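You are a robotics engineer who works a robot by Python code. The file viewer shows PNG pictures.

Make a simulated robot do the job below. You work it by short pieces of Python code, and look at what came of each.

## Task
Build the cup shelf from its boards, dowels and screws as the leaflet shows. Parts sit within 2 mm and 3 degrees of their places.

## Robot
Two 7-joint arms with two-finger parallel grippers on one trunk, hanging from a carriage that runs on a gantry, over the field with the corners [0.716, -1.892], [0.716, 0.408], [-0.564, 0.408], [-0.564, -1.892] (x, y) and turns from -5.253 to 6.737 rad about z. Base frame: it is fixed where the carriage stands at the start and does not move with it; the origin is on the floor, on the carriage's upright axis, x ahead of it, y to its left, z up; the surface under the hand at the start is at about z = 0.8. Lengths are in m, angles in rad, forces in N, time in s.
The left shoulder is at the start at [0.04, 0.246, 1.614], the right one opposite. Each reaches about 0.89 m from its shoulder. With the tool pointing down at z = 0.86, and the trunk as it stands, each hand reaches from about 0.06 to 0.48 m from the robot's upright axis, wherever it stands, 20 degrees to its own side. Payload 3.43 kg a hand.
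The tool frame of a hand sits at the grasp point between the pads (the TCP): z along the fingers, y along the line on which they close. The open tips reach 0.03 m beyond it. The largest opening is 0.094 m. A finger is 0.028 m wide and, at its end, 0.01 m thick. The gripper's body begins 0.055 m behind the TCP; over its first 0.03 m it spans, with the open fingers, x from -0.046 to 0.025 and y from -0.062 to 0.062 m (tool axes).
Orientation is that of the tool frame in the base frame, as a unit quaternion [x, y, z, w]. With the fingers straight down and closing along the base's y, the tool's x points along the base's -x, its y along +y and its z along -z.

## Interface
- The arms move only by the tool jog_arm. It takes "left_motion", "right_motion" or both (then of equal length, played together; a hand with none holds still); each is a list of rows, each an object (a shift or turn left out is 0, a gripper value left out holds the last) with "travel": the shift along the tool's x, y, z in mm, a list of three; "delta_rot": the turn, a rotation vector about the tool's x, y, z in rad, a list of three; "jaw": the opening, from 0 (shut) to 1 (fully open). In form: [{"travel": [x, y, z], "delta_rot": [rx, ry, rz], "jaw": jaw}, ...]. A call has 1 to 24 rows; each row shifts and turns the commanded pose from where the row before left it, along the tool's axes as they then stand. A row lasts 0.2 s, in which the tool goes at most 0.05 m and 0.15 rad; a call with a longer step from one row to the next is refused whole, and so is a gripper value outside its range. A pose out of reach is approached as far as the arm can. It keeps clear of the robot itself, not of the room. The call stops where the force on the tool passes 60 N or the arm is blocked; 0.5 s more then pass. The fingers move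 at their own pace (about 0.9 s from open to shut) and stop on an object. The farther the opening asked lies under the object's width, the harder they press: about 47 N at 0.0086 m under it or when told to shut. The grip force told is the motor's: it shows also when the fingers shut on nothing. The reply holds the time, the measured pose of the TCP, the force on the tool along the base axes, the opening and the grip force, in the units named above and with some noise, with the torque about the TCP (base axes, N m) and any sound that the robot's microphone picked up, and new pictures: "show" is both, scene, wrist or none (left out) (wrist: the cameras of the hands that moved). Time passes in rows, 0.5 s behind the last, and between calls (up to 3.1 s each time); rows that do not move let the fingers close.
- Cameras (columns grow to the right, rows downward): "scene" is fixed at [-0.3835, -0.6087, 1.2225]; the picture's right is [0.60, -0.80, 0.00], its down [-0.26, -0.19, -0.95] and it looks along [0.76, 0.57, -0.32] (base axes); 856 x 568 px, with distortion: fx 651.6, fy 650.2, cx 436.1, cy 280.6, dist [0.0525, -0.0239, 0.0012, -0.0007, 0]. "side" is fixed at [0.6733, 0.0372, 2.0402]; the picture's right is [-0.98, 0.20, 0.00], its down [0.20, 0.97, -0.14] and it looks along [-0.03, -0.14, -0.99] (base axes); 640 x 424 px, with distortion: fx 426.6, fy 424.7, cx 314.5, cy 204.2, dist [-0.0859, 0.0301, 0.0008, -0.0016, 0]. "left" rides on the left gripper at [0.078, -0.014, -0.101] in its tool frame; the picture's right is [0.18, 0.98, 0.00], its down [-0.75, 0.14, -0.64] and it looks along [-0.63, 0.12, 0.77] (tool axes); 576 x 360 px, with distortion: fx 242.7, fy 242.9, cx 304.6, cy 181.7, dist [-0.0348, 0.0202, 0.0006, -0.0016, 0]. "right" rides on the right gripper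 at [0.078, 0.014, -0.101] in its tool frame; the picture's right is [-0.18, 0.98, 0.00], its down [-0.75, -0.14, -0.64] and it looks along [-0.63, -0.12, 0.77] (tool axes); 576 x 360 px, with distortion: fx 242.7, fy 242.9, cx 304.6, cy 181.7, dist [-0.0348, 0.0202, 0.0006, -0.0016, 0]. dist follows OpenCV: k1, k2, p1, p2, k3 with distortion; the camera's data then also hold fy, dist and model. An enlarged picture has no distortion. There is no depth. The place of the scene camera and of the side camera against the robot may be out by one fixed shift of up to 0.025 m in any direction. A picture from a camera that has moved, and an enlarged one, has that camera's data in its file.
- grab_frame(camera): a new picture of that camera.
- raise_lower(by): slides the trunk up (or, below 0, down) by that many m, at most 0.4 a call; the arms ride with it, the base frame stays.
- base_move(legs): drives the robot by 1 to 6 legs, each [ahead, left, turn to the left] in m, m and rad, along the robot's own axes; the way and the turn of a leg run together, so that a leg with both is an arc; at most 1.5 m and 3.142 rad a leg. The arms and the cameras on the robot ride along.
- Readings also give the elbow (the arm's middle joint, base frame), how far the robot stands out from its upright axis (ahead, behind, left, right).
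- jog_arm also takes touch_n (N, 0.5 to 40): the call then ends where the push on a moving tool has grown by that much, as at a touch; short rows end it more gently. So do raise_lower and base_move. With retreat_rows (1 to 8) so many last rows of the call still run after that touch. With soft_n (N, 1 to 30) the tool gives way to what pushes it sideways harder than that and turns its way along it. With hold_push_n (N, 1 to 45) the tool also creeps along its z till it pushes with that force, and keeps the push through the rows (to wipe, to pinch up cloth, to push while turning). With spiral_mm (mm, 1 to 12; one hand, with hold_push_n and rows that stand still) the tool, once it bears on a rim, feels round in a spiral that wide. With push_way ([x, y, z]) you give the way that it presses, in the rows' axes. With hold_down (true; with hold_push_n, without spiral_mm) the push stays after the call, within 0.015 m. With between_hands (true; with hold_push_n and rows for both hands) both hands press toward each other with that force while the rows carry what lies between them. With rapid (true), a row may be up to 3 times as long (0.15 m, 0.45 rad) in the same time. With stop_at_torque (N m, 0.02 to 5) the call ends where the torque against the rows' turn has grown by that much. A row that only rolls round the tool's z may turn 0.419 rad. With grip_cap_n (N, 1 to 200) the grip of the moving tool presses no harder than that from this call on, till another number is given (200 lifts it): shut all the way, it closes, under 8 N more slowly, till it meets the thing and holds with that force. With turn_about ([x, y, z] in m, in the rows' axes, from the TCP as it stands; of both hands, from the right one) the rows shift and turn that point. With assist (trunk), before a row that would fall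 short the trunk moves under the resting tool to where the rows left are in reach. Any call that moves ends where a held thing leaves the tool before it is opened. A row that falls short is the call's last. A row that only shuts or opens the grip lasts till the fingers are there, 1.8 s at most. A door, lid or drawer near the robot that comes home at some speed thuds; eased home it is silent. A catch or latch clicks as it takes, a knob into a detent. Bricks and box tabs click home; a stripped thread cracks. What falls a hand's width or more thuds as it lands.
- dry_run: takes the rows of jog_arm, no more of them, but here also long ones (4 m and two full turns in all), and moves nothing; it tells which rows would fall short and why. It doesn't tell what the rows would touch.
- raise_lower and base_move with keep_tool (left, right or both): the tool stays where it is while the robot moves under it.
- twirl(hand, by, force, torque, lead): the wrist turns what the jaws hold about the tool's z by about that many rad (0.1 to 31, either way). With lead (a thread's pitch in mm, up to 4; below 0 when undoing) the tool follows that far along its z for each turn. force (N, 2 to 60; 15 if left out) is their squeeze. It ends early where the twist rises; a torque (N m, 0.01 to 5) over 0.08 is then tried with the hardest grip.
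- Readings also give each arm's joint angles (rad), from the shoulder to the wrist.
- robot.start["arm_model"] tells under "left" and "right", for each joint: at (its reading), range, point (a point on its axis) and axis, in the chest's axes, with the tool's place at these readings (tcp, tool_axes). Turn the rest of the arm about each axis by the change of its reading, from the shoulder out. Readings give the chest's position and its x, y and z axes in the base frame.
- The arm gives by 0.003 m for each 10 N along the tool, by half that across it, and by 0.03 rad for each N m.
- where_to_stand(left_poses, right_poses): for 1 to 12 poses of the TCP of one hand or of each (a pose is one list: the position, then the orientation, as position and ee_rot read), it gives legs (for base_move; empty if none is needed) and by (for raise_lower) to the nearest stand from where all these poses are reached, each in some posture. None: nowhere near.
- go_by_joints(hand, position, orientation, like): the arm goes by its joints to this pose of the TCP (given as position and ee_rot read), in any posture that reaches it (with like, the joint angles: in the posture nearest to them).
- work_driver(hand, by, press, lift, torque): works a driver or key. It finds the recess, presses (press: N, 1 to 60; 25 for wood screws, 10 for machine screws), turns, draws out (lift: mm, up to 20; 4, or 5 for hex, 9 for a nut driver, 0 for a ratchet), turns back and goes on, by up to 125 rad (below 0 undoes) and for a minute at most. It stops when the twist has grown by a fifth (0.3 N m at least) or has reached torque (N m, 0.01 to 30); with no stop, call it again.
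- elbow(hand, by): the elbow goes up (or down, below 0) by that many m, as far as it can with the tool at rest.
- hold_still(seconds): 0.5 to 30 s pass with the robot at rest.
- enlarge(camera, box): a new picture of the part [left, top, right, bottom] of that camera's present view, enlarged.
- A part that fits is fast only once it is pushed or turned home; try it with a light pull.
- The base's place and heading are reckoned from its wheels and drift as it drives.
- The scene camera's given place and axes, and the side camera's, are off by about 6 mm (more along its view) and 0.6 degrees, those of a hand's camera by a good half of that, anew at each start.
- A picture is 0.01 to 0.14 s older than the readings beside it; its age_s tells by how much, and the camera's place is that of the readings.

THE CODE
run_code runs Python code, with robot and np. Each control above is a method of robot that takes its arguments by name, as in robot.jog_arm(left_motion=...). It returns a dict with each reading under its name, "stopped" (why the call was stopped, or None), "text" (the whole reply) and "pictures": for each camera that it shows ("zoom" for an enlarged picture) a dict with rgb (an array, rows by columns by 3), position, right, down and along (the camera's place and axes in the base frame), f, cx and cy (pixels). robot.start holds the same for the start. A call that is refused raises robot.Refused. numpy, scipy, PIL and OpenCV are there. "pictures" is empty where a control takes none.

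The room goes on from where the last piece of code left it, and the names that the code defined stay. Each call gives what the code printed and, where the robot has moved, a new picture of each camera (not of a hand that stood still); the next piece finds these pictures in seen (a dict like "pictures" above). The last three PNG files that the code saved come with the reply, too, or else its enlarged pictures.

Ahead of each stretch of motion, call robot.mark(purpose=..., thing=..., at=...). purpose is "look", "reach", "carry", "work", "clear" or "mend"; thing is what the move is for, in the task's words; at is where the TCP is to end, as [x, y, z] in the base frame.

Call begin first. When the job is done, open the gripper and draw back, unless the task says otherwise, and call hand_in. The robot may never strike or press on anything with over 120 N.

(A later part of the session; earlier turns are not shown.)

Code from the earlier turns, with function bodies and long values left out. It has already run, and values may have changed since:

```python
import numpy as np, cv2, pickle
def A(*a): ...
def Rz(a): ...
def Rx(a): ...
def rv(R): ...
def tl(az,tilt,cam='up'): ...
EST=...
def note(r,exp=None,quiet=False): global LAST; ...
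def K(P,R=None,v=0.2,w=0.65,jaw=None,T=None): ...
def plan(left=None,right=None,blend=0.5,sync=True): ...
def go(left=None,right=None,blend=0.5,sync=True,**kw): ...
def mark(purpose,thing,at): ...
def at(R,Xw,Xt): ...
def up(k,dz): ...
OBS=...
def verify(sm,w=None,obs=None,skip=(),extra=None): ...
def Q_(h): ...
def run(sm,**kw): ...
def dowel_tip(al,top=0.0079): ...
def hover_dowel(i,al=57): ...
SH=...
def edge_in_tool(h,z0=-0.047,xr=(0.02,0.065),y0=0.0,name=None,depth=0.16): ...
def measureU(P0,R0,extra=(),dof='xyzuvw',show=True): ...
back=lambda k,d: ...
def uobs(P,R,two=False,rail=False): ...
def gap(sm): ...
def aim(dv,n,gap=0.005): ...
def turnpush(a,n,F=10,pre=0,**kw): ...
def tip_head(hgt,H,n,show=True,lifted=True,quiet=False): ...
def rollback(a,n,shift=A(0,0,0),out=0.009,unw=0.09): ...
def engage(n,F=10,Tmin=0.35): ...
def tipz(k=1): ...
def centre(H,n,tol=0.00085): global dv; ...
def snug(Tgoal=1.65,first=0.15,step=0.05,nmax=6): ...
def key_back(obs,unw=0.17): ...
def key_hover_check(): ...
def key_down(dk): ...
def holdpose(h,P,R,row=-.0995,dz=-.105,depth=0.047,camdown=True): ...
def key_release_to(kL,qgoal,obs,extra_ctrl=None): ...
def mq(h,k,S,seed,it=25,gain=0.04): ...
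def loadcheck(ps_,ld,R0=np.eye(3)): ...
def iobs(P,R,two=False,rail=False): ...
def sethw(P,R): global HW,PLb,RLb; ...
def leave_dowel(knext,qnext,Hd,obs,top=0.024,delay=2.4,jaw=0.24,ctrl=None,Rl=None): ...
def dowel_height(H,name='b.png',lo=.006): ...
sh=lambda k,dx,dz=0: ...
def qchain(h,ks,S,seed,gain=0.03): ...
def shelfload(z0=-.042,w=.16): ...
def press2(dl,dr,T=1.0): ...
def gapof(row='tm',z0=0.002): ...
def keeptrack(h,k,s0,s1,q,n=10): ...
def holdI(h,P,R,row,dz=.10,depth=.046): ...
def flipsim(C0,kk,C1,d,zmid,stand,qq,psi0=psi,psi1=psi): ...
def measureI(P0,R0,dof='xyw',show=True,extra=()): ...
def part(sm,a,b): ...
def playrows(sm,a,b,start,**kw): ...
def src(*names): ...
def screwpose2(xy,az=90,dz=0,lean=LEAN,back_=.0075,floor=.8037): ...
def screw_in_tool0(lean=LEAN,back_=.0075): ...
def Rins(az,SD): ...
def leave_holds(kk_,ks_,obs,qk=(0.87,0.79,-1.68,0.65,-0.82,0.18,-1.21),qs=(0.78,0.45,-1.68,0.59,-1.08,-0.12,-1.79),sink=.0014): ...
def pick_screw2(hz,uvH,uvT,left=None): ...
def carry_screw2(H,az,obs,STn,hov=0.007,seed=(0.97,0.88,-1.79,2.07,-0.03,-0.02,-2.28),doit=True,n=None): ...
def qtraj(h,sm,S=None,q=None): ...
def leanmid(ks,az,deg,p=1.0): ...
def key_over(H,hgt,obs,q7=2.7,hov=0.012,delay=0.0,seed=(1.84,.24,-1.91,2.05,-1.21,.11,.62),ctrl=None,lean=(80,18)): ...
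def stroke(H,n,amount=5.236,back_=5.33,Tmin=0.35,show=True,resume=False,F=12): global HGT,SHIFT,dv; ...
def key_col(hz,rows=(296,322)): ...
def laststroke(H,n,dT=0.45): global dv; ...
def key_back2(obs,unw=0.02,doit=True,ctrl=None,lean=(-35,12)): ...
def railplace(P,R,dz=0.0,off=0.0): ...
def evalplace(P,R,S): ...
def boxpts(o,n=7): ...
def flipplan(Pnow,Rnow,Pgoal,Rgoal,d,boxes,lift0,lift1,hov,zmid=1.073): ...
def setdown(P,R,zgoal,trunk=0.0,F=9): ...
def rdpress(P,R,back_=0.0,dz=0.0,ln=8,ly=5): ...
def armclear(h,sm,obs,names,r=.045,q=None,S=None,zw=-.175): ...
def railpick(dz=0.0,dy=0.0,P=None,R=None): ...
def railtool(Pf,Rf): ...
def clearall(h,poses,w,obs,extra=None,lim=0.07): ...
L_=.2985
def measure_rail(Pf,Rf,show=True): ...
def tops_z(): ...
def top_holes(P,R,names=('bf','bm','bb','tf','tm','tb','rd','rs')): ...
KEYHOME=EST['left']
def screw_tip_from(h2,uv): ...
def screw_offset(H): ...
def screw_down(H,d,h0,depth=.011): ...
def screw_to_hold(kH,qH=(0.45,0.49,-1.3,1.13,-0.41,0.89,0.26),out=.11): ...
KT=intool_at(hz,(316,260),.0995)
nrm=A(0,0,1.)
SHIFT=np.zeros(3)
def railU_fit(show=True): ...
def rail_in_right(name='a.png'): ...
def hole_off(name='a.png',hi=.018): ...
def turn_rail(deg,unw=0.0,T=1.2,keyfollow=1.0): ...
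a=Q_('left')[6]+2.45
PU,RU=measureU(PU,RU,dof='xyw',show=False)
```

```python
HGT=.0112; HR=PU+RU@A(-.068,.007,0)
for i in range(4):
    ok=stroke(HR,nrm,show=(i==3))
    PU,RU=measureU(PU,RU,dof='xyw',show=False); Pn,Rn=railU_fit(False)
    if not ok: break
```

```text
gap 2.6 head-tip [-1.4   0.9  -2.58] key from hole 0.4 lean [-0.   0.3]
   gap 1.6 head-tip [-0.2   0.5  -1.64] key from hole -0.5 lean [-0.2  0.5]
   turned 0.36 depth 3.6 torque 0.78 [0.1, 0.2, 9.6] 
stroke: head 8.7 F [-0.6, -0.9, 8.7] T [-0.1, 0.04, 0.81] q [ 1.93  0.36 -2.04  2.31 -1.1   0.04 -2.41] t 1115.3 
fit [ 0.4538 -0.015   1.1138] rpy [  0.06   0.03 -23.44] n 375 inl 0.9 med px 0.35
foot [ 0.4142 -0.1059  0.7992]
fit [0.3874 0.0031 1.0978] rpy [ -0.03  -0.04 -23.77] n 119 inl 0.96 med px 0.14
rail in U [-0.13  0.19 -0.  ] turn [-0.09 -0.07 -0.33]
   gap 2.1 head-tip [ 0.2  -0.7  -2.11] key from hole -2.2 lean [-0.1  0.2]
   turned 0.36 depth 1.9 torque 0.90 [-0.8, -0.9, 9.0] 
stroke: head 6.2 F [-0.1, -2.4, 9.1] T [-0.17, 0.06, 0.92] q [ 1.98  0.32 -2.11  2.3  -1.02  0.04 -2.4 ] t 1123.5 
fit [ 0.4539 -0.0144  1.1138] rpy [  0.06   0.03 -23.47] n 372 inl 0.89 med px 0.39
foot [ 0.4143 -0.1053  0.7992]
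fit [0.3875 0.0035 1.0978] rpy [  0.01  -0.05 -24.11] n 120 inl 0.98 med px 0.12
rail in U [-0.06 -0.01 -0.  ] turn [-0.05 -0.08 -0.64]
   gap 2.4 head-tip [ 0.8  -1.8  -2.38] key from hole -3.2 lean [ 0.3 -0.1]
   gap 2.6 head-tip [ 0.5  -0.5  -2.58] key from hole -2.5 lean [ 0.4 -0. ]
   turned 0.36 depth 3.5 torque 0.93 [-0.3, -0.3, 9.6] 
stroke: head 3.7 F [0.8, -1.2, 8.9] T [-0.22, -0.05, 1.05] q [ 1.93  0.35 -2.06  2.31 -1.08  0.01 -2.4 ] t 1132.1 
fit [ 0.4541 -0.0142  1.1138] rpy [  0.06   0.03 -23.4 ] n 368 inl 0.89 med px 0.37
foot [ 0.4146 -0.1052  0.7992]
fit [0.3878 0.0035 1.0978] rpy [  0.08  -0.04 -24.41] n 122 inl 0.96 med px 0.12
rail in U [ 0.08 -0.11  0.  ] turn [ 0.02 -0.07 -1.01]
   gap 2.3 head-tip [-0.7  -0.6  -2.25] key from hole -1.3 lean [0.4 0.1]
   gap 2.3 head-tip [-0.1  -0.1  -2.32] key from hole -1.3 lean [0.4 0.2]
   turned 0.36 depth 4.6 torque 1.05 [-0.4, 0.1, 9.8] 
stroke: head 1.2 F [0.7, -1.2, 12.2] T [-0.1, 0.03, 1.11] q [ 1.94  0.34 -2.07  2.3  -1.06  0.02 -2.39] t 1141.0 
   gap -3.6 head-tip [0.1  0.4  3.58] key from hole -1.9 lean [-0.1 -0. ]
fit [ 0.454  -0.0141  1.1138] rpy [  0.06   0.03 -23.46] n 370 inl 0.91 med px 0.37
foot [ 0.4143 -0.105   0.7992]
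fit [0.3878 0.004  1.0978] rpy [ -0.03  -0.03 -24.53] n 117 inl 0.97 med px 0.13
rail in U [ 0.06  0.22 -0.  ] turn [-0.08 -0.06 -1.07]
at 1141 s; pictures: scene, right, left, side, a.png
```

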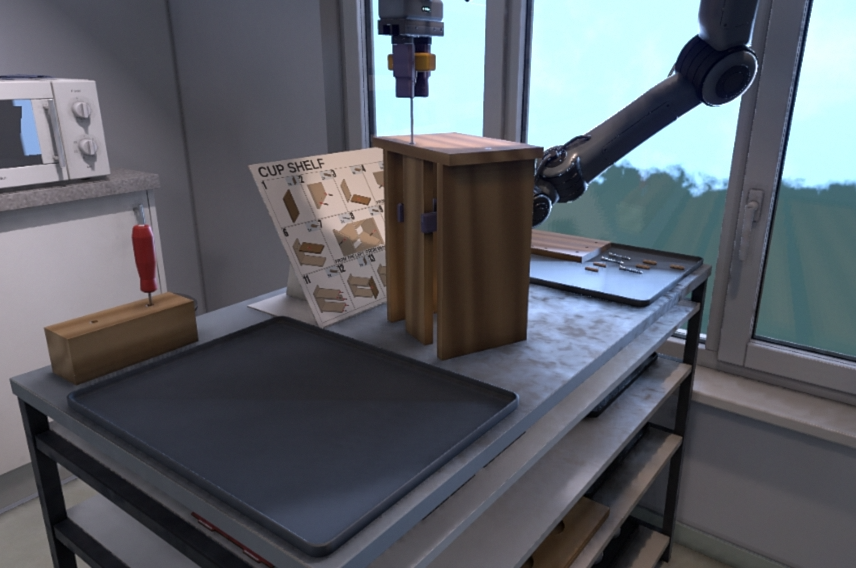

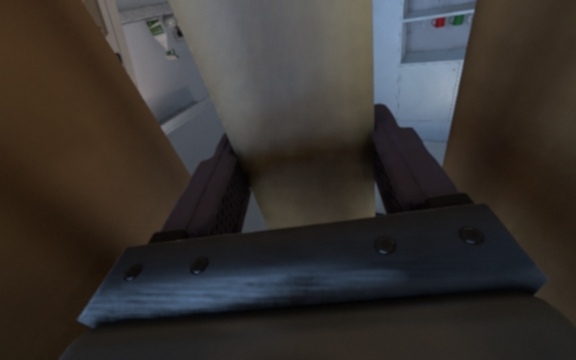

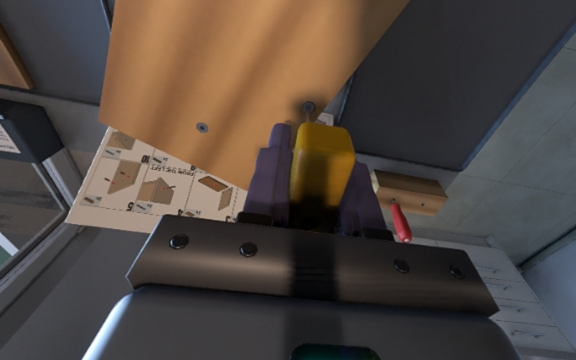

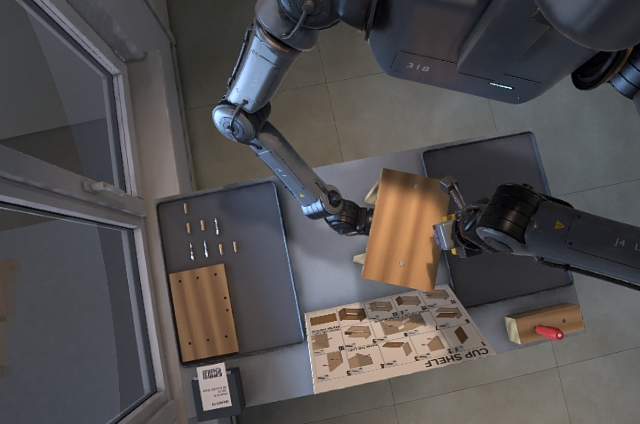

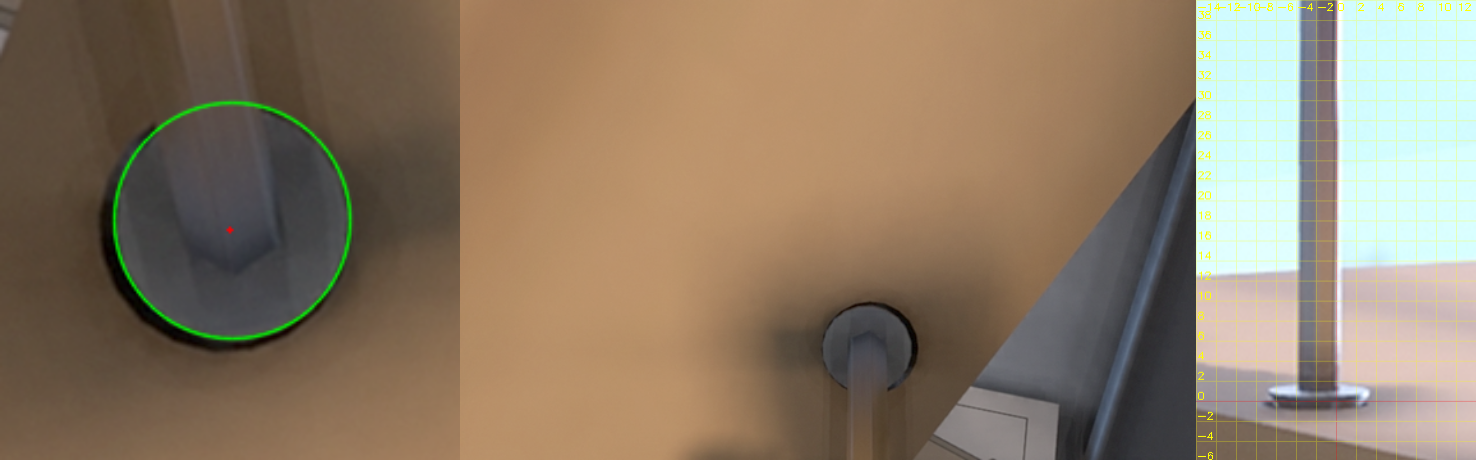

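```python
HGT=.0012; HR=PU+RU@A(-.068,.007,0)
mark('work','screw',EST['left'][0]-nrm*HGT)
r=rollback(4.283,nrm,SHIFT*.8); dv=tip_head(HGT,HR,nrm,show=False); assert np.abs(dv[:2]).max()<0.0027
centre(HR,nrm); used,ok=engage(nrm); assert ok
PU,RU=measureU(PU,RU,dof='xyw',show=False); Pn,Rn=railU_fit(False); yw=np.degrees(rv(RU.T@Rn))[2]
r=turn_rail(-yw+.2,unw=0.05,T=0.8,keyfollow=0.8)
PU,RU=measureU(PU,RU,dof='xyw',show=False); Pn,Rn=railU_fit(False); dv=tip_head(HGT,HR,nrm,lifted=False)
```

```text
gap 1.6 head-tip [ 0.9   0.   -1.62] key from hole 0.5 lean [0.4 0.1]
   gap 1.6 head-tip [ 0.3  -0.3  -1.56] key from hole 0.9 lean [0.3 0.3]
   turned 0.36 depth 2.5 torque 1.13 [0.0, -1.0, 10.3] 
fit [ 0.4534 -0.0143  1.1138] rpy [  0.06   0.03 -23.01] n 366 inl 0.87 med px 0.28
foot [ 0.4145 -0.1055  0.7992]
fit [0.3875 0.0031 1.0978] rpy [  0.01   0.02 -24.37] n 122 inl 0.93 med px 0.14
rail in U [0.54 0.25 0.  ] turn [-0.05 -0.01 -1.35]
L [0.393  0.0184 1.2103] F [-0.5, -1.5, 9.9] T [-0.06, -0.03, 1.06] w 0.0256 47.2 q [ 1.8   0.4  -1.94  2.3  -1.23 -0.03  1.48]  off [0.2 0.1 0. ] mm [-5. -2. -7.] mrad
R [ 0.4027 -0.0031  1.0027] F [-2.4, 0.1, -2.2] T [-0.25, -0.19, -1.13] w 0.0697 47.4 q [ 0.39  0.47 -1.39  1.35 -0.24  0.7   0.31]  off [ 0.4 -0.2  0. ] mm [-0. -1. -4.] mrad
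t 1147.0 stand [ 0.347 -0.301  1.154  1.512] stopped: None ["left joints allow a turn about the tool's z of: [4.538, -1.571]", "right joints allow a turn about the tool's z of: [3.491, -4.189]", 'stops so far: 2']
fit [ 0.4536 -0.0143  1.1138] rpy [  0.06   0.03 -23.02] n 371 inl 0.86 med px 0.31
foot [ 0.4147 -0.1055  0.7992]
fit [0.387  0.003  1.0978] rpy [  0.1   -0.08 -23.25] n 121 inl 0.92 med px 0.12
rail in U [-0.06 -0.16  0.  ] turn [ 0.04 -0.11 -0.23]
   gap -3.3 head-tip [ 0.2  -0.4   3.26] key from hole -0.3 lean [ 0.3 -0.1]
at 1147 s; pictures: scene, right, left, side, a.png
```

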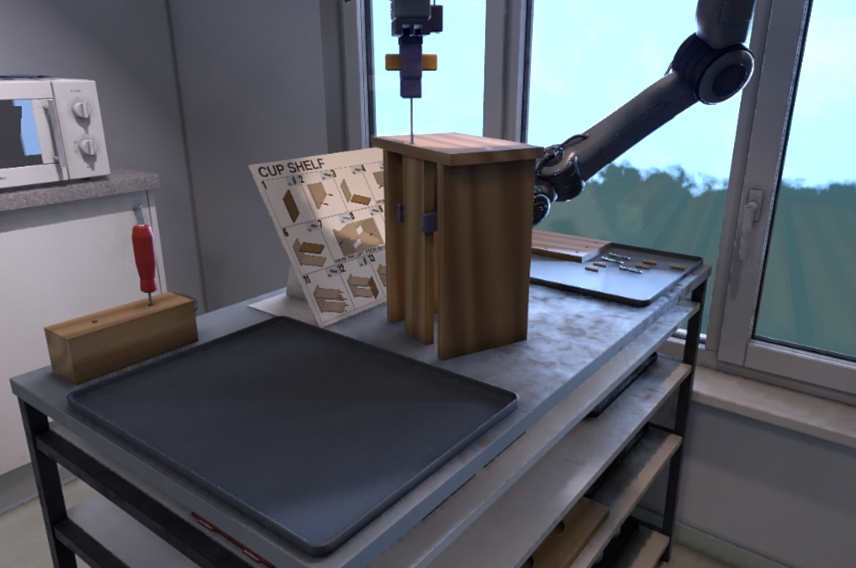

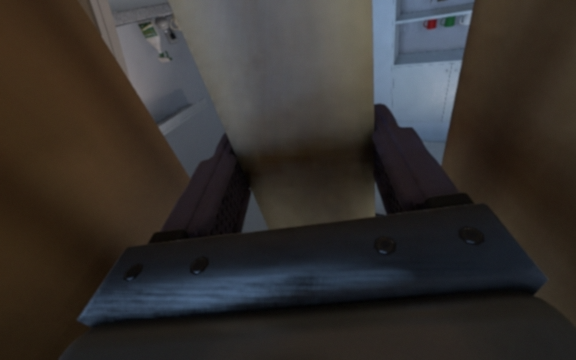

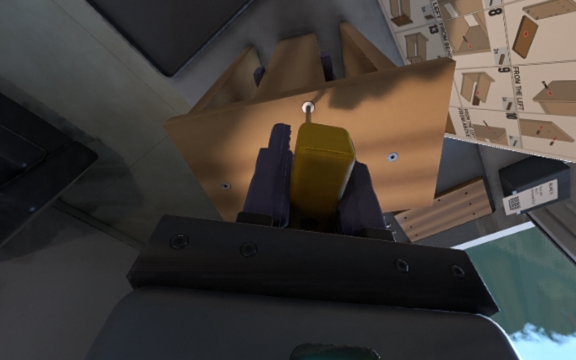

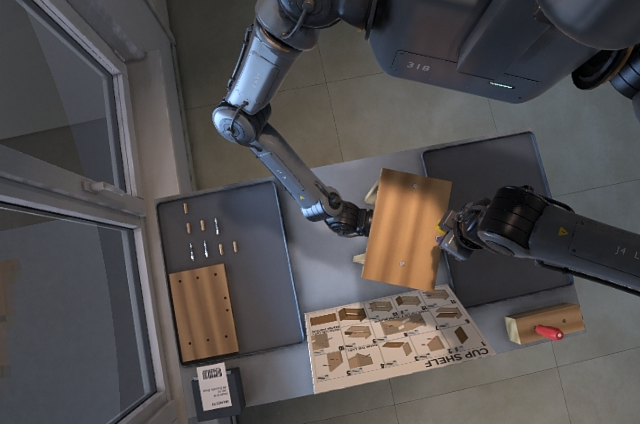

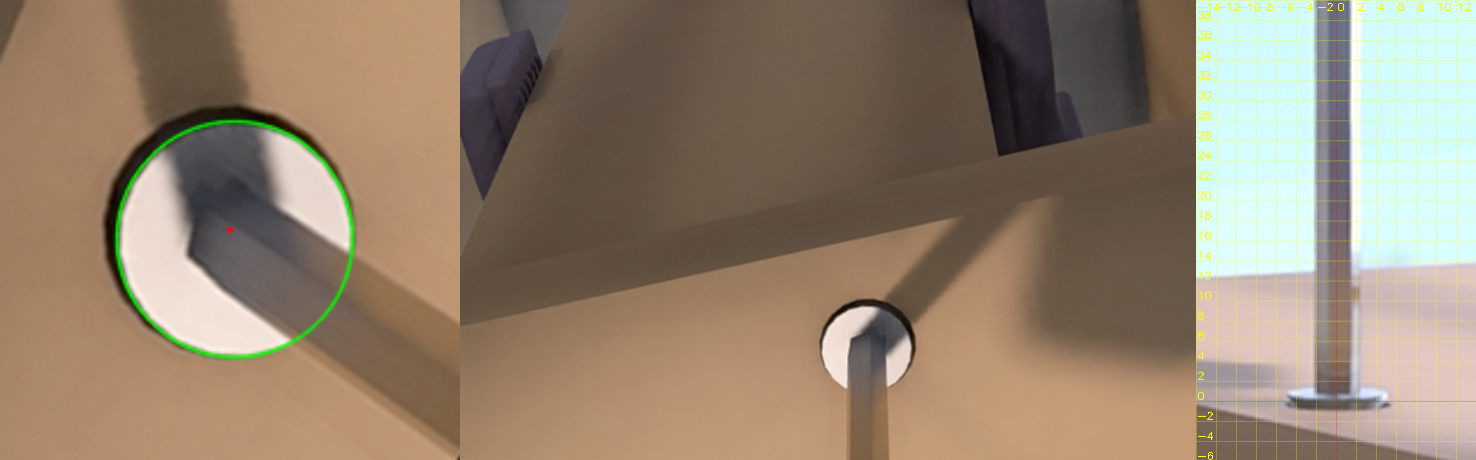

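```python
def seat(fast,dT=0.45):
    m=int(np.ceil(fast/.3)); room=Q_('left')[6]+2.6
    rows=([{'delta_rot':[0,0,fast/m]}]*m if m else [])+[{'delta_rot':[0,0,min(.08,(room-fast)/(24-m))]}]*(24-m)
    return note(robot.jog_arm(left_motion=rows,hold_push_n=12,turn_about=[float(x) for x in KT],stop_at_torque=dT))
r=seat(1.7)
PU,RU=measureU(PU,RU,dof='xyw',show=False); Pn,Rn=railU_fit(False); dv=tip_head(0,HR,nrm,lifted=False)
```

```text
L [0.3952 0.0191 1.2084] F [-0.5, 0.9, 0.0] T [-0.01, 0.03, -0.03] w 0.0255 46.8 q [ 1.87  0.37 -2.02  2.3  -1.13 -0.   -1.25] 
R [ 0.4029 -0.0033  1.0028] F [0.4, -0.7, -0.2] T [-0.01, -0.06, -0.23] w 0.0697 47.2 q [ 0.38  0.48 -1.39  1.35 -0.24  0.69  0.31] 
t 1151.6 stand [ 0.347 -0.301  1.154  1.512] stopped: stopped in row 20 (left hand): the torque grew by the amount asked; the commanded pose is now the measured one ["left joints allow a turn about the tool's z of: [1.745, -4.189]", 'stops so far: 2', 'stopped in row 20 (left hand): the torque grew by the amount asked; the commanded pose is now the measured one']
fit [ 0.4537 -0.0148  1.1138] rpy [  0.06   0.03 -23.46] n 377 inl 0.87 med px 0.34
foot [ 0.4141 -0.1057  0.7992]
fit [0.3867 0.0029 1.0978] rpy [  0.18  -0.23 -23.54] n 119 inl 0.96 med px 0.12
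rail in U [-0.55 -0.52  0.  ] turn [ 0.12 -0.26 -0.08]
   gap -2.5 head-tip [-0.8   0.2   2.51] key from hole -0.1 lean [-0.  -0.1]
at 1152 s; pictures: scene, right, left, side, a.png
```

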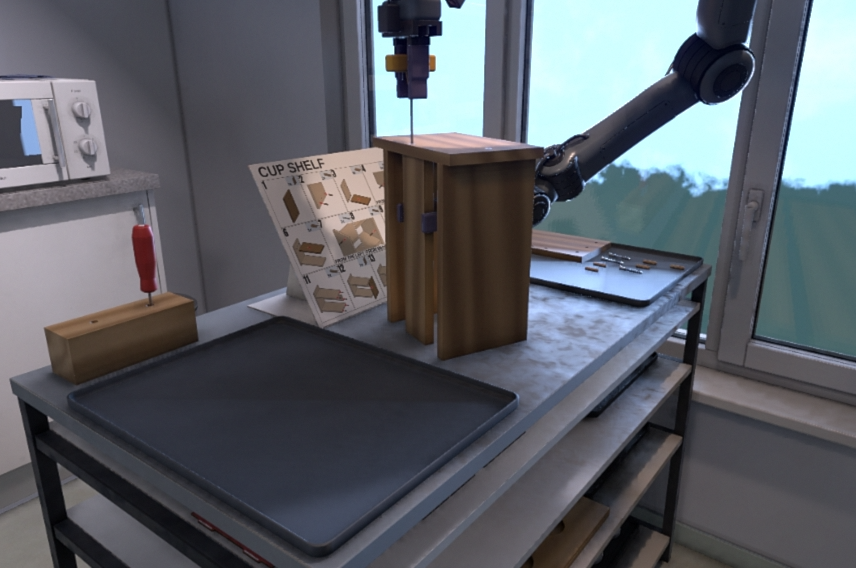

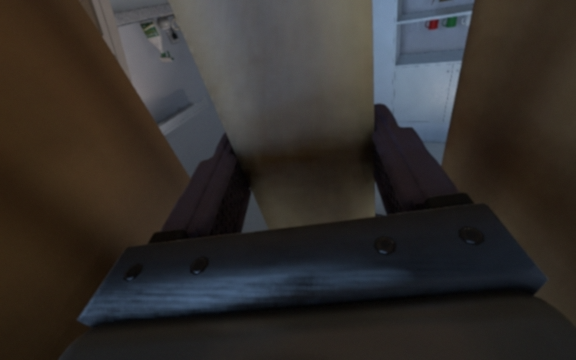

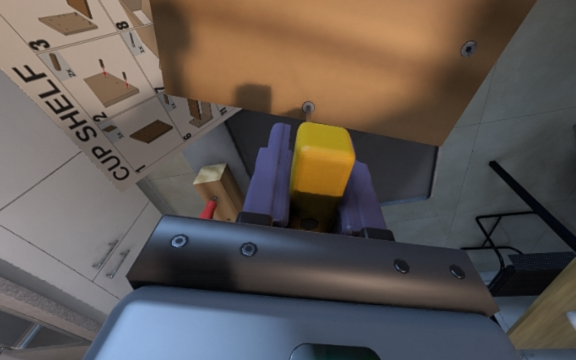

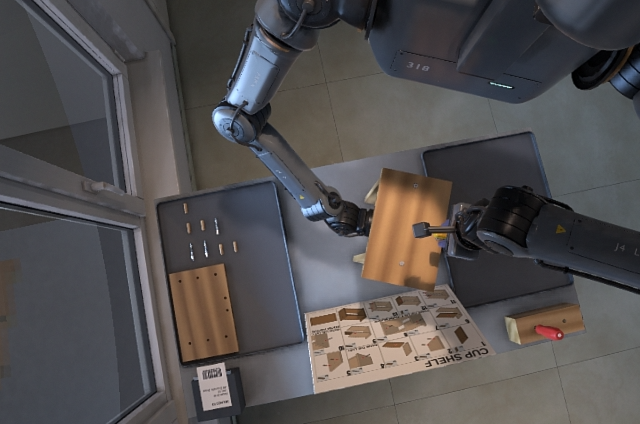

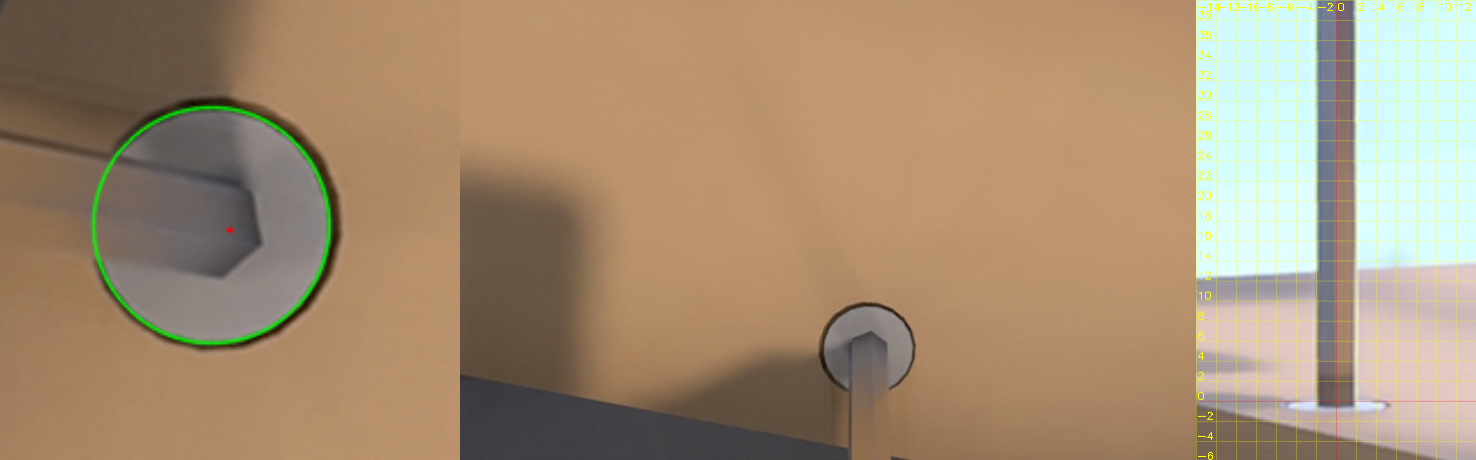

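```python
import time
TIP,DD=dowel_tip(57,.007)
def score11(P,R,S,verbose=False):
    out=[]
    for i in (4,6,8,9):
        m,Q=mq('right',up(hover_dowel(i),-.022),S,(.44,1.08,-1.69,1.24,.59,.2,-1.86),it=18); out.append(m)
        if verbose: print('pick',i,np.round(m,2),np.round(Q[0],2))
    for nm in ('bf','bb','tf','tb','rd'):
        H=P+R@A(*SH[nm],L_); best=None
        for az in (100,130,160):
            m,Q=mq('right',at(tl(az,33,'under'),H+A(0,0,.01),TIP),S,(0.9,0.6,-1.6,2.1,-0.7,-0.4,1.0),it=18); best=m if best is None else np.maximum(best,m)
            if verbose: print(' in',nm,az,np.round(m,2),np.round(Q[0],2))
        out.append(best)
        m,Q=mq('left',(H+A(0,0,.05),tl(90,0,'up')),S,[1.6,.4,-1.92,2.04,-1.1,.1,0.6],it=18); out.append(m)
        if verbose: print(' press',nm,np.round(m,2),np.round(Q[0],2))
    return np.array(out)
S=np.array([(x,y,np.radians(h),z) for x in (.35,.43,.51,.59) for y in (-.56,-.49,-.42,-.35) for h in (55,70,85) for z in (1.44,1.49,1.54)])
for P,yw in ((A(.45,-.09,.815),-24),(A(.52,-.04,.815),-24),(A(.59,-.02,.815),-24),(A(.59,-.08,.815),-24)):
    t0=time.time(); o=score11(P,Rz(np.radians(yw)),S); m=o.min(0); j=np.argsort(-m)[:4]; print(P,[(np.round(S[i]*A(1,1,180/np.pi,1),2).tolist(),round(m[i],2),int(o[:,i].argmin())) for i in j],round(time.time()-t0,1))
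```

```text
[ 0.45  -0.09   0.815] [([0.51, -0.49, 85.0, 1.49], np.float64(0.23), 11), ([0.51, -0.49, 85.0, 1.54], np.float64(0.2), 1), ([0.51, -0.56, 85.0, 1.44], np.float64(0.18), 5), ([0.51, -0.56, 85.0, 1.49], np.float64(0.17), 5)] 0.7
[ 0.52  -0.04   0.815] [([0.59, -0.42, 85.0, 1.54], np.float64(0.24), 11), ([0.59, -0.49, 85.0, 1.49], np.float64(0.22), 5), ([0.59, -0.49, 85.0, 1.54], np.float64(0.21), 5), ([0.59, -0.49, 85.0, 1.44], np.float64(0.21), 11)] 0.6
[ 0.59  -0.02   0.815] [([0.51, -0.42, 70.0, 1.44], np.float64(0.2), 5), ([0.43, -0.42, 55.0, 1.44], np.float64(0.19), 11), ([0.59, -0.42, 70.0, 1.54], np.float64(0.19), 12), ([0.51, -0.42, 70.0, 1.49], np.float64(0.19), 5)] 0.6
[ 0.59  -0.08   0.815] [([0.43, -0.49, 55.0, 1.44], np.float64(0.2), 13), ([0.51, -0.49, 70.0, 1.44], np.float64(0.2), 5), ([0.51, -0.49, 70.0, 1.49], np.float64(0.19), 5), ([0.59, -0.49, 70.0, 1.54], np.float64(0.17), 12)] 0.6
at 1152 s; pictures: none, as the robot has not moved
```

```python
obs={**OBS,**uobs(PU,RU,two=True,rail=True)}
smL=key_back2(obs,doit=False,ctrl=None)
kH=(PU+RU@A(.033,.0783,-.115),RU@holdpose('right',np.zeros(3),np.eye(3))[1])
k0=EST['right']; k1=(k0[0]+RU[:,0]*.185,kH[1]); k2=back(kH,.094)
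ks=[K(None,None,T=0.6,jaw=0.9),K(k1,v=0.13),K(back((k1[0]*.5+k2[0]*.5,k1[1]),.012),v=0.12,jaw=0.42),K(k2,v=0.12),K(back(kH,.02),v=0.12),K(kH,v=0.05)]
smR=plan(right=ks,blend=0.4); verify(smR,obs=obs,w={'right':.04}); print(clearall('right',smR['right'][0][:12],.085,obs),clearall('right',smR['right'][0][12:],.04,obs),smR['right'][1])
def merge(*sms,delay=None):
    sm={}
    for s in sms: sm.update(s)
    for h in (delay or {}): sm[h]=([EST[h]]*delay[h]+list(sm[h][0]),[None]*delay[h]+list(sm[h][1]))
    n_=max(len(v[0]) for v in sm.values())
    return {h:(list(v[0])+[v[0][-1]]*(n_-len(v[0])),list(v[1])+[None]*(n_-len(v[0]))) for h,v in sm.items()}
sm=merge(smL,smR,delay={'right':3}); print(len(sm['left'][0]),gap(sm))
```

```text
left 23 rows; margin 0.11 at 6 q end [ 1.37  1.02 -2.26  1.2  -0.71  0.18 -0.85] elbow z min 1.45
     [(-0.0045, 'load', 'sideU', 0), (0.0106, 'load', 'block', 22), (0.0112, 'load', 'railU', 0), (0.0317, 'load', 'red', 17)]
[(0.0317, 'load', 'red', 13), (0.0337, 'load', 'sideU', 0), (0.042, 'tips', 'red', 15), (0.0476, 'fingers', 'red', 15)]
right 22 rows; margin 0.68 at 2 q end [ 0.52  0.52 -1.37  1.14 -0.31  0.94  0.37] elbow z min 1.22
     [(-0.0073, 'tips', 'railU', 0), (0.008, 'body', 'shelfV', 21), (0.0083, 'fingers', 'railU', 0), (0.0112, 'tips', 'shelfV', 15)]
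{'sideU': (0.047, 0), 'shelfU': (0.024, 3), 'shelfV': (0.022, 0), 'railU': (0.007, 0)} {'sideU': (0.053, 9), 'shelfV': (0.008, 9), 'railU': (0.067, 9)} [0.9, 0.9, 0.9, 0.9, None, None, None, None, None, None, None, None, 0.42, 0.42, None, None, None, None, None, None, None, None]
25 (0.141, 0)
at 1152 s; pictures: none, as the robot has not moved
```

```python
mark('carry','hex key',KEYHOME[0]); r=run(sm); dk=key_hover_check()
PU,RU=measureU(PU,RU,dof='xyw',show=False); Pn,Rn=railU_fit(False); obs={**OBS,**uobs(PU,RU,two=True,rail=True)}
eR=edge_in_tool('right',name='c.png')[0]
```

```text
L [0.0224 0.3102 0.9804] F [-0.1, 0.3, -1.1] T [0.0, 0.0, -0.01] w 0.0255 47.3 q [ 1.29  1.05 -2.12  1.2  -0.78  0.13 -0.91]  off [-0.8 -3.7 -0.7] mm [0. 0. 1.] mrad
R [0.5143 0.0432 0.9969] F [-0.1, -0.7, 0.0] T [0.0, -0.02, 0.0] w 0.0399 0.0 q [ 0.51  0.51 -1.35  1.13 -0.35  0.94  0.34]  off [-0.9 -0.9 -1.9] mm [-1. -1.  5.] mrad
t 1158.0 stand [ 0.347 -0.301  1.154  1.512] stopped: None ["left joints allow a turn about the tool's z of: [2.269, -4.189]", "right joints allow a turn about the tool's z of: [3.491, -4.538]", 'stops so far: 2']
hole - tip [  1.1      2.9    -11.1028] 0.005500000000000001
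fit [ 0.4538 -0.0148  1.1138] rpy [  0.06   0.03 -23.44] n 381 inl 0.89 med px 0.38
foot [ 0.4142 -0.1057  0.7992]
fit [0.3864 0.0027 1.0978] rpy [  0.24  -0.27 -23.56] n 124 inl 0.95 med px 0.13
rail in U [-0.77 -0.79  0.  ] turn [ 0.18 -0.3  -0.12]
right edge in tool mm [  0.       0.5318 -46.765 ]
at 1158 s; pictures: scene, right, left, side, a.png, c.png
```

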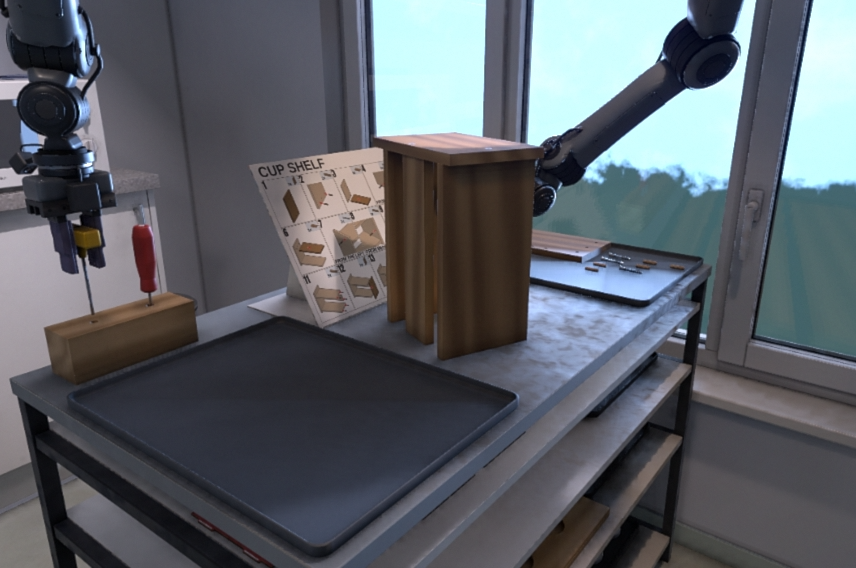

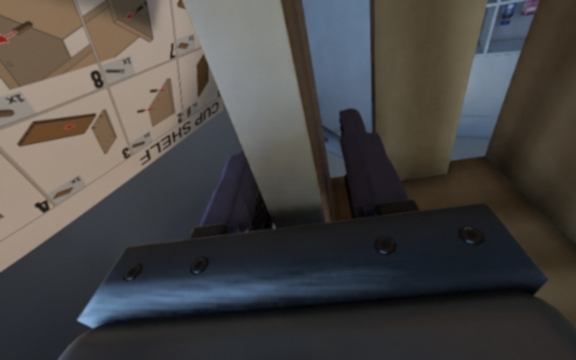

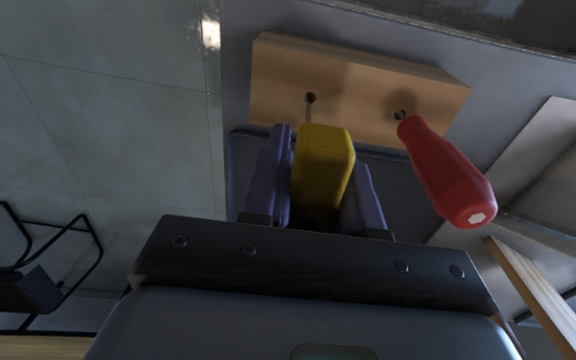

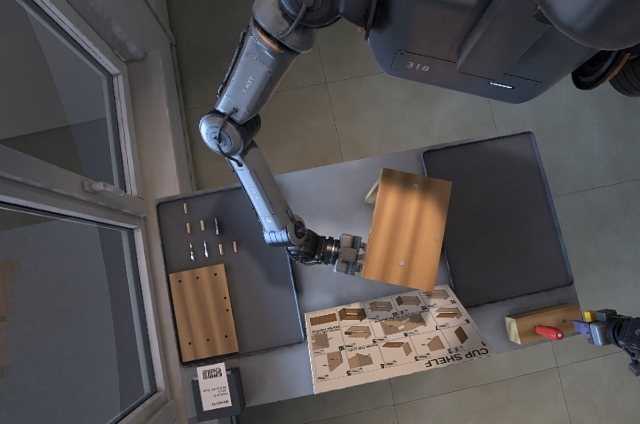

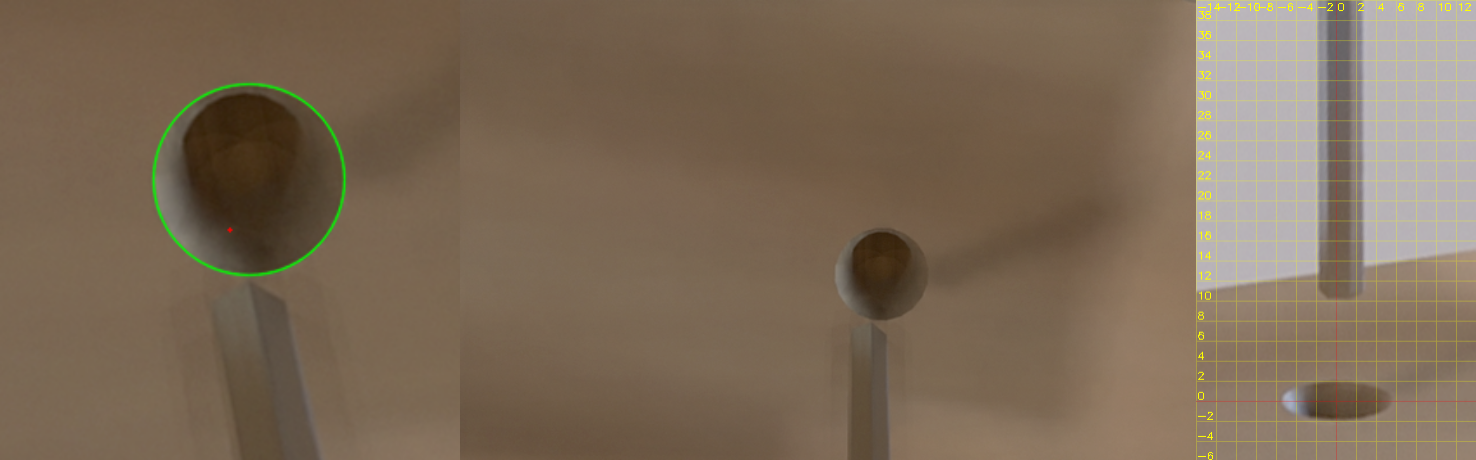

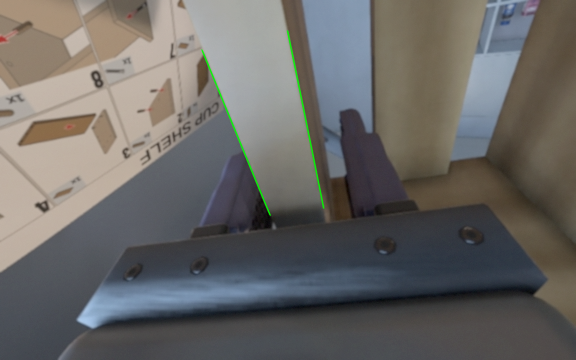

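```python
key_down(A(.0012,.0035,0))
kL=(PU+RU@A(-.033,-.0998,-.1155),RU@holdpose('left',np.zeros(3),np.eye(3))[1])
sm=key_release_to(kL,A(0.31,0.8,-1.63,1.51,0.02,0.86,0.29),obs)
mark('reach','bottom shelf',kL[0]); r=run(sm)
eL=edge_in_tool('left',name='a.png')[0]; eR=edge_in_tool('right',name='b.png')[0]
```

```text
L [0.023  0.3128 0.9054] F [-0.5, 0.2, -1.2] T [0.02, -0.01, 0.02] w 0.0255 46.7 q [ 1.08  0.87 -2.1   0.91 -0.63  0.23 -0.91]  off [-0.4  0.4 -1.3] mm [ 0. -3. -0.] mrad
R [0.5144 0.0431 0.997 ] F [0.8, -0.4, 0.8] T [-0.01, 0.02, 0.01] w 0.0399 0.1 q [ 0.51  0.51 -1.35  1.13 -0.35  0.94  0.34]  off [ 0.3 -0.2  0.1] mm [-0.  0.  3.] mrad
t 1161.8 stand [ 0.347 -0.301  1.154  1.512] stopped: None ["left joints allow a turn about the tool's z of: [2.269, -6.283]", 'stops so far: 2']
left 27 rows; margin 0.46 at 0 q end [ 0.41  0.8  -1.74  1.57  0.18  0.8   0.41] elbow z min 1.27
     [(0.0054, 'tips', 'block', 0), (0.008, 'body', 'shelfU', 26), (0.0117, 'fingers', 'shelfU', 24), (0.0117, 'tips', 'shelfU', 24)]
[(0.0117, 'tips', 'shelfU', 14), (0.0175, 'fingers', 'shelfU', 14), (0.0243, 'tips', 'railU', 14), (0.0257, 'fingers', 'railU', 14)] (0.127, 26)
L [ 0.3857 -0.0908  0.9983] F [-0.1, 0.3, 0.1] T [0.01, -0.01, 0.01] w 0.0395 0.0 q [ 0.4   0.79 -1.73  1.56  0.18  0.8   0.41]  off [1.9 2.3 0.1] mm [-0. -3.  6.] mrad
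R [0.5144 0.0432 0.997 ] F [0.0, -0.3, -0.4] T [-0.01, -0.04, -0.01] w 0.0399 0.1 q [ 0.51  0.5  -1.35  1.12 -0.35  0.94  0.34]  off [0.1 0.  0. ] mm [-0. -1. -1.] mrad
t 1168.5 stand [ 0.348 -0.301  1.154  1.515] stopped: None ["left joints allow a turn about the tool's z of: [3.84, -3.491]", 'stops so far: 2']
left edge in tool mm [  0.      -2.339  -46.6668]
right edge in tool mm [  0.       0.6427 -46.5568]
at 1168 s; pictures: scene, right, left, side, a.png, b.png
```

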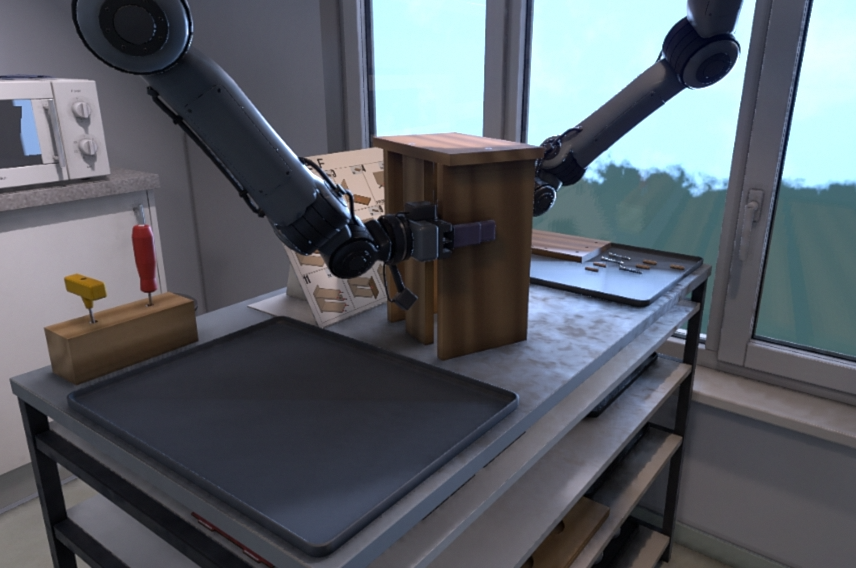

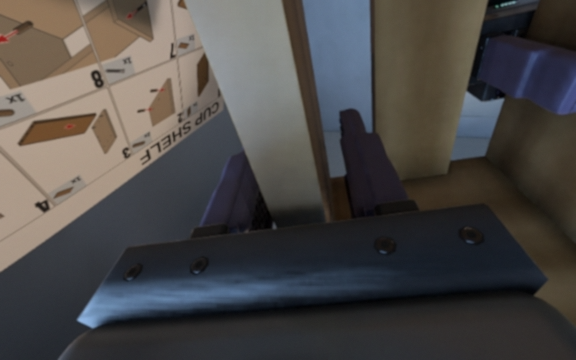

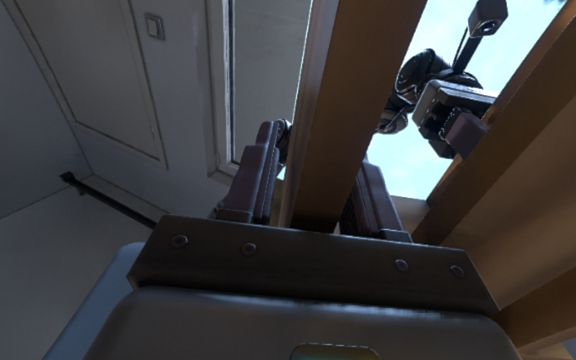

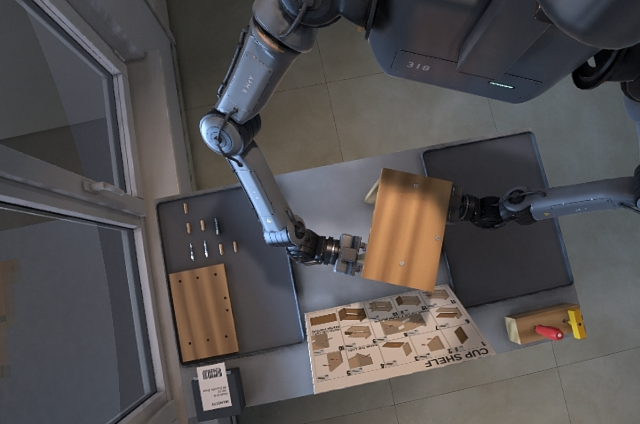

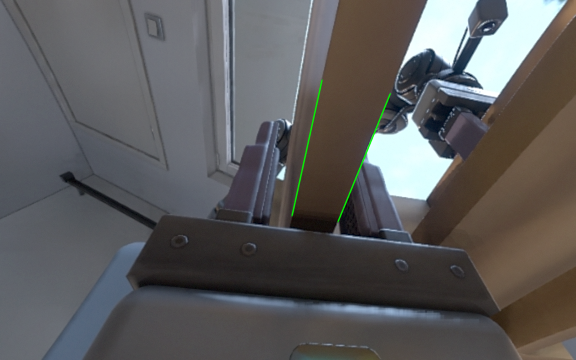

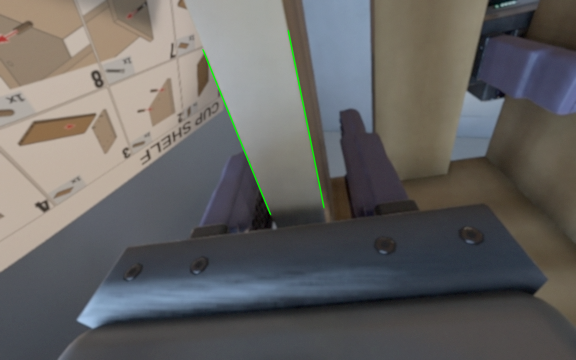

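```python
r=note(robot.jog_arm(left_motion=[{'travel':[0,-2.1,0]},{'jaw':0.0}],right_motion=[{'travel':[0,0.7,0]},{'jaw':0.0}]))
PU,RU=measureU(PU,RU,dof='xyw',show=False)
PI=PU+RU@A(0,0,-.016); RI=RU@Rx(np.pi)
sm=flipplan(PI,RI,A(.449,-.091,.8155),Rz(np.radians(-23.4)),+1,uobs(PU,RU,two=True,rail=True),.03,.045,.0449)
M,Q,E=qtraj('left',sm); M2,Q2,E2=qtraj('right',sm); assert min(M.min(),M2.min())>.15
mark('carry','cup shelf (side L, shelves and rail)',sm['left'][0][-1][0]-A(0,0,.045)); r=run(sm)
PI,RI=measureI(A(.449,-.091,.8605),Rz(np.radians(-23.4)),dof='xyzuvw')
```

```text
L [ 0.3847 -0.0933  0.9992] F [0.9, 0.2, 0.1] T [0.03, 0.08, -0.03] w 0.0206 46.9 q [ 0.39  0.79 -1.73  1.56  0.18  0.8   0.41] 
R [0.513  0.0444 0.9982] F [0.2, 1.2, 0.8] T [0.03, 0.04, 0.06] w 0.0203 46.9 q [ 0.51  0.5  -1.35  1.13 -0.35  0.94  0.34] 
t 1169.3 stand [ 0.348 -0.301  1.154  1.515] stopped: None ["left joints allow a turn about the tool's z of: [3.84, -3.491]", "right joints allow a turn about the tool's z of: [3.491, -4.538]", 'stops so far: 2']
fit [ 0.4537 -0.0148  1.1138] rpy [  0.06   0.03 -23.41] n 383 inl 0.89 med px 0.38
foot [ 0.4142 -0.1058  0.7992]
left 29 rows; margin 0.34 at 28 q end [ 0.66  0.37 -2.23  0.9   1.01  0.83 -1.88] elbow z min 1.25
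     [(0.0699, 'wrist', 'leaflet', 26), (0.0718, 'cam', 'tray1', 0), (0.0779, 'wrist', 'tray1', 18), (0.086, 'body', 'tray1', 16)]
right 29 rows; margin 0.31 at 28 q end [ 0.38  0.69 -1.91  1.42  0.38  0.83 -2.69] elbow z min 1.25
     [(0.0908, 'cam', 'table', 0), (0.0982, 'wrist', 'table', 28), (0.1133, 'body', 'table', 28), (0.1239, 'wrist', 'rimS', 28)]
29 rows; lowest [0.003 0.01  0.017 0.022 0.022 0.021 0.023 0.028 0.036 0.047 0.062 0.079 0.098 0.119 0.142 0.132 0.115 0.101 0.087 0.076 0.066 0.058 0.052 0.048 0.045 0.044
 0.044 0.045 0.045]
{'table': 0.021, 'tray1': 0.039, 'leaflet': 0.045} top 1.233309005562962
L [0.4582 0.0127 0.9588] F [0.1, 2.7, -11.3] T [0.2, -0.08, 0.23] w 0.0206 47.1 q [ 0.67  0.37 -2.25  0.91  1.02  0.81 -1.88]  off [-0.9 -0.4 -0.2] mm [ 7. -2.  5.] mrad
R [ 0.4489 -0.1757  0.9579] F [-1.0, -2.7, -6.9] T [0.18, -0.14, -0.07] w 0.0203 47.3 q [ 0.39  0.68 -1.92  1.41  0.4   0.84 -2.69]  off [ 2.4 -1.  -2.1] mm [10.  4.  4.] mrad
t 1176.0 stand [ 0.346 -0.302  1.154  1.514] stopped: None ["left joints allow a turn about the tool's z of: [1.396, -6.283]", "right joints allow a turn about the tool's z of: [6.283, -0.698]", 'stops so far: 2']
fit [ 0.4511 -0.0889  0.8588] rpy [  0.82  -0.21 -23.68] n 432 inl 0.93 med px 0.34
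at 1176 s; pictures: scene, right, left, side, b.png
```

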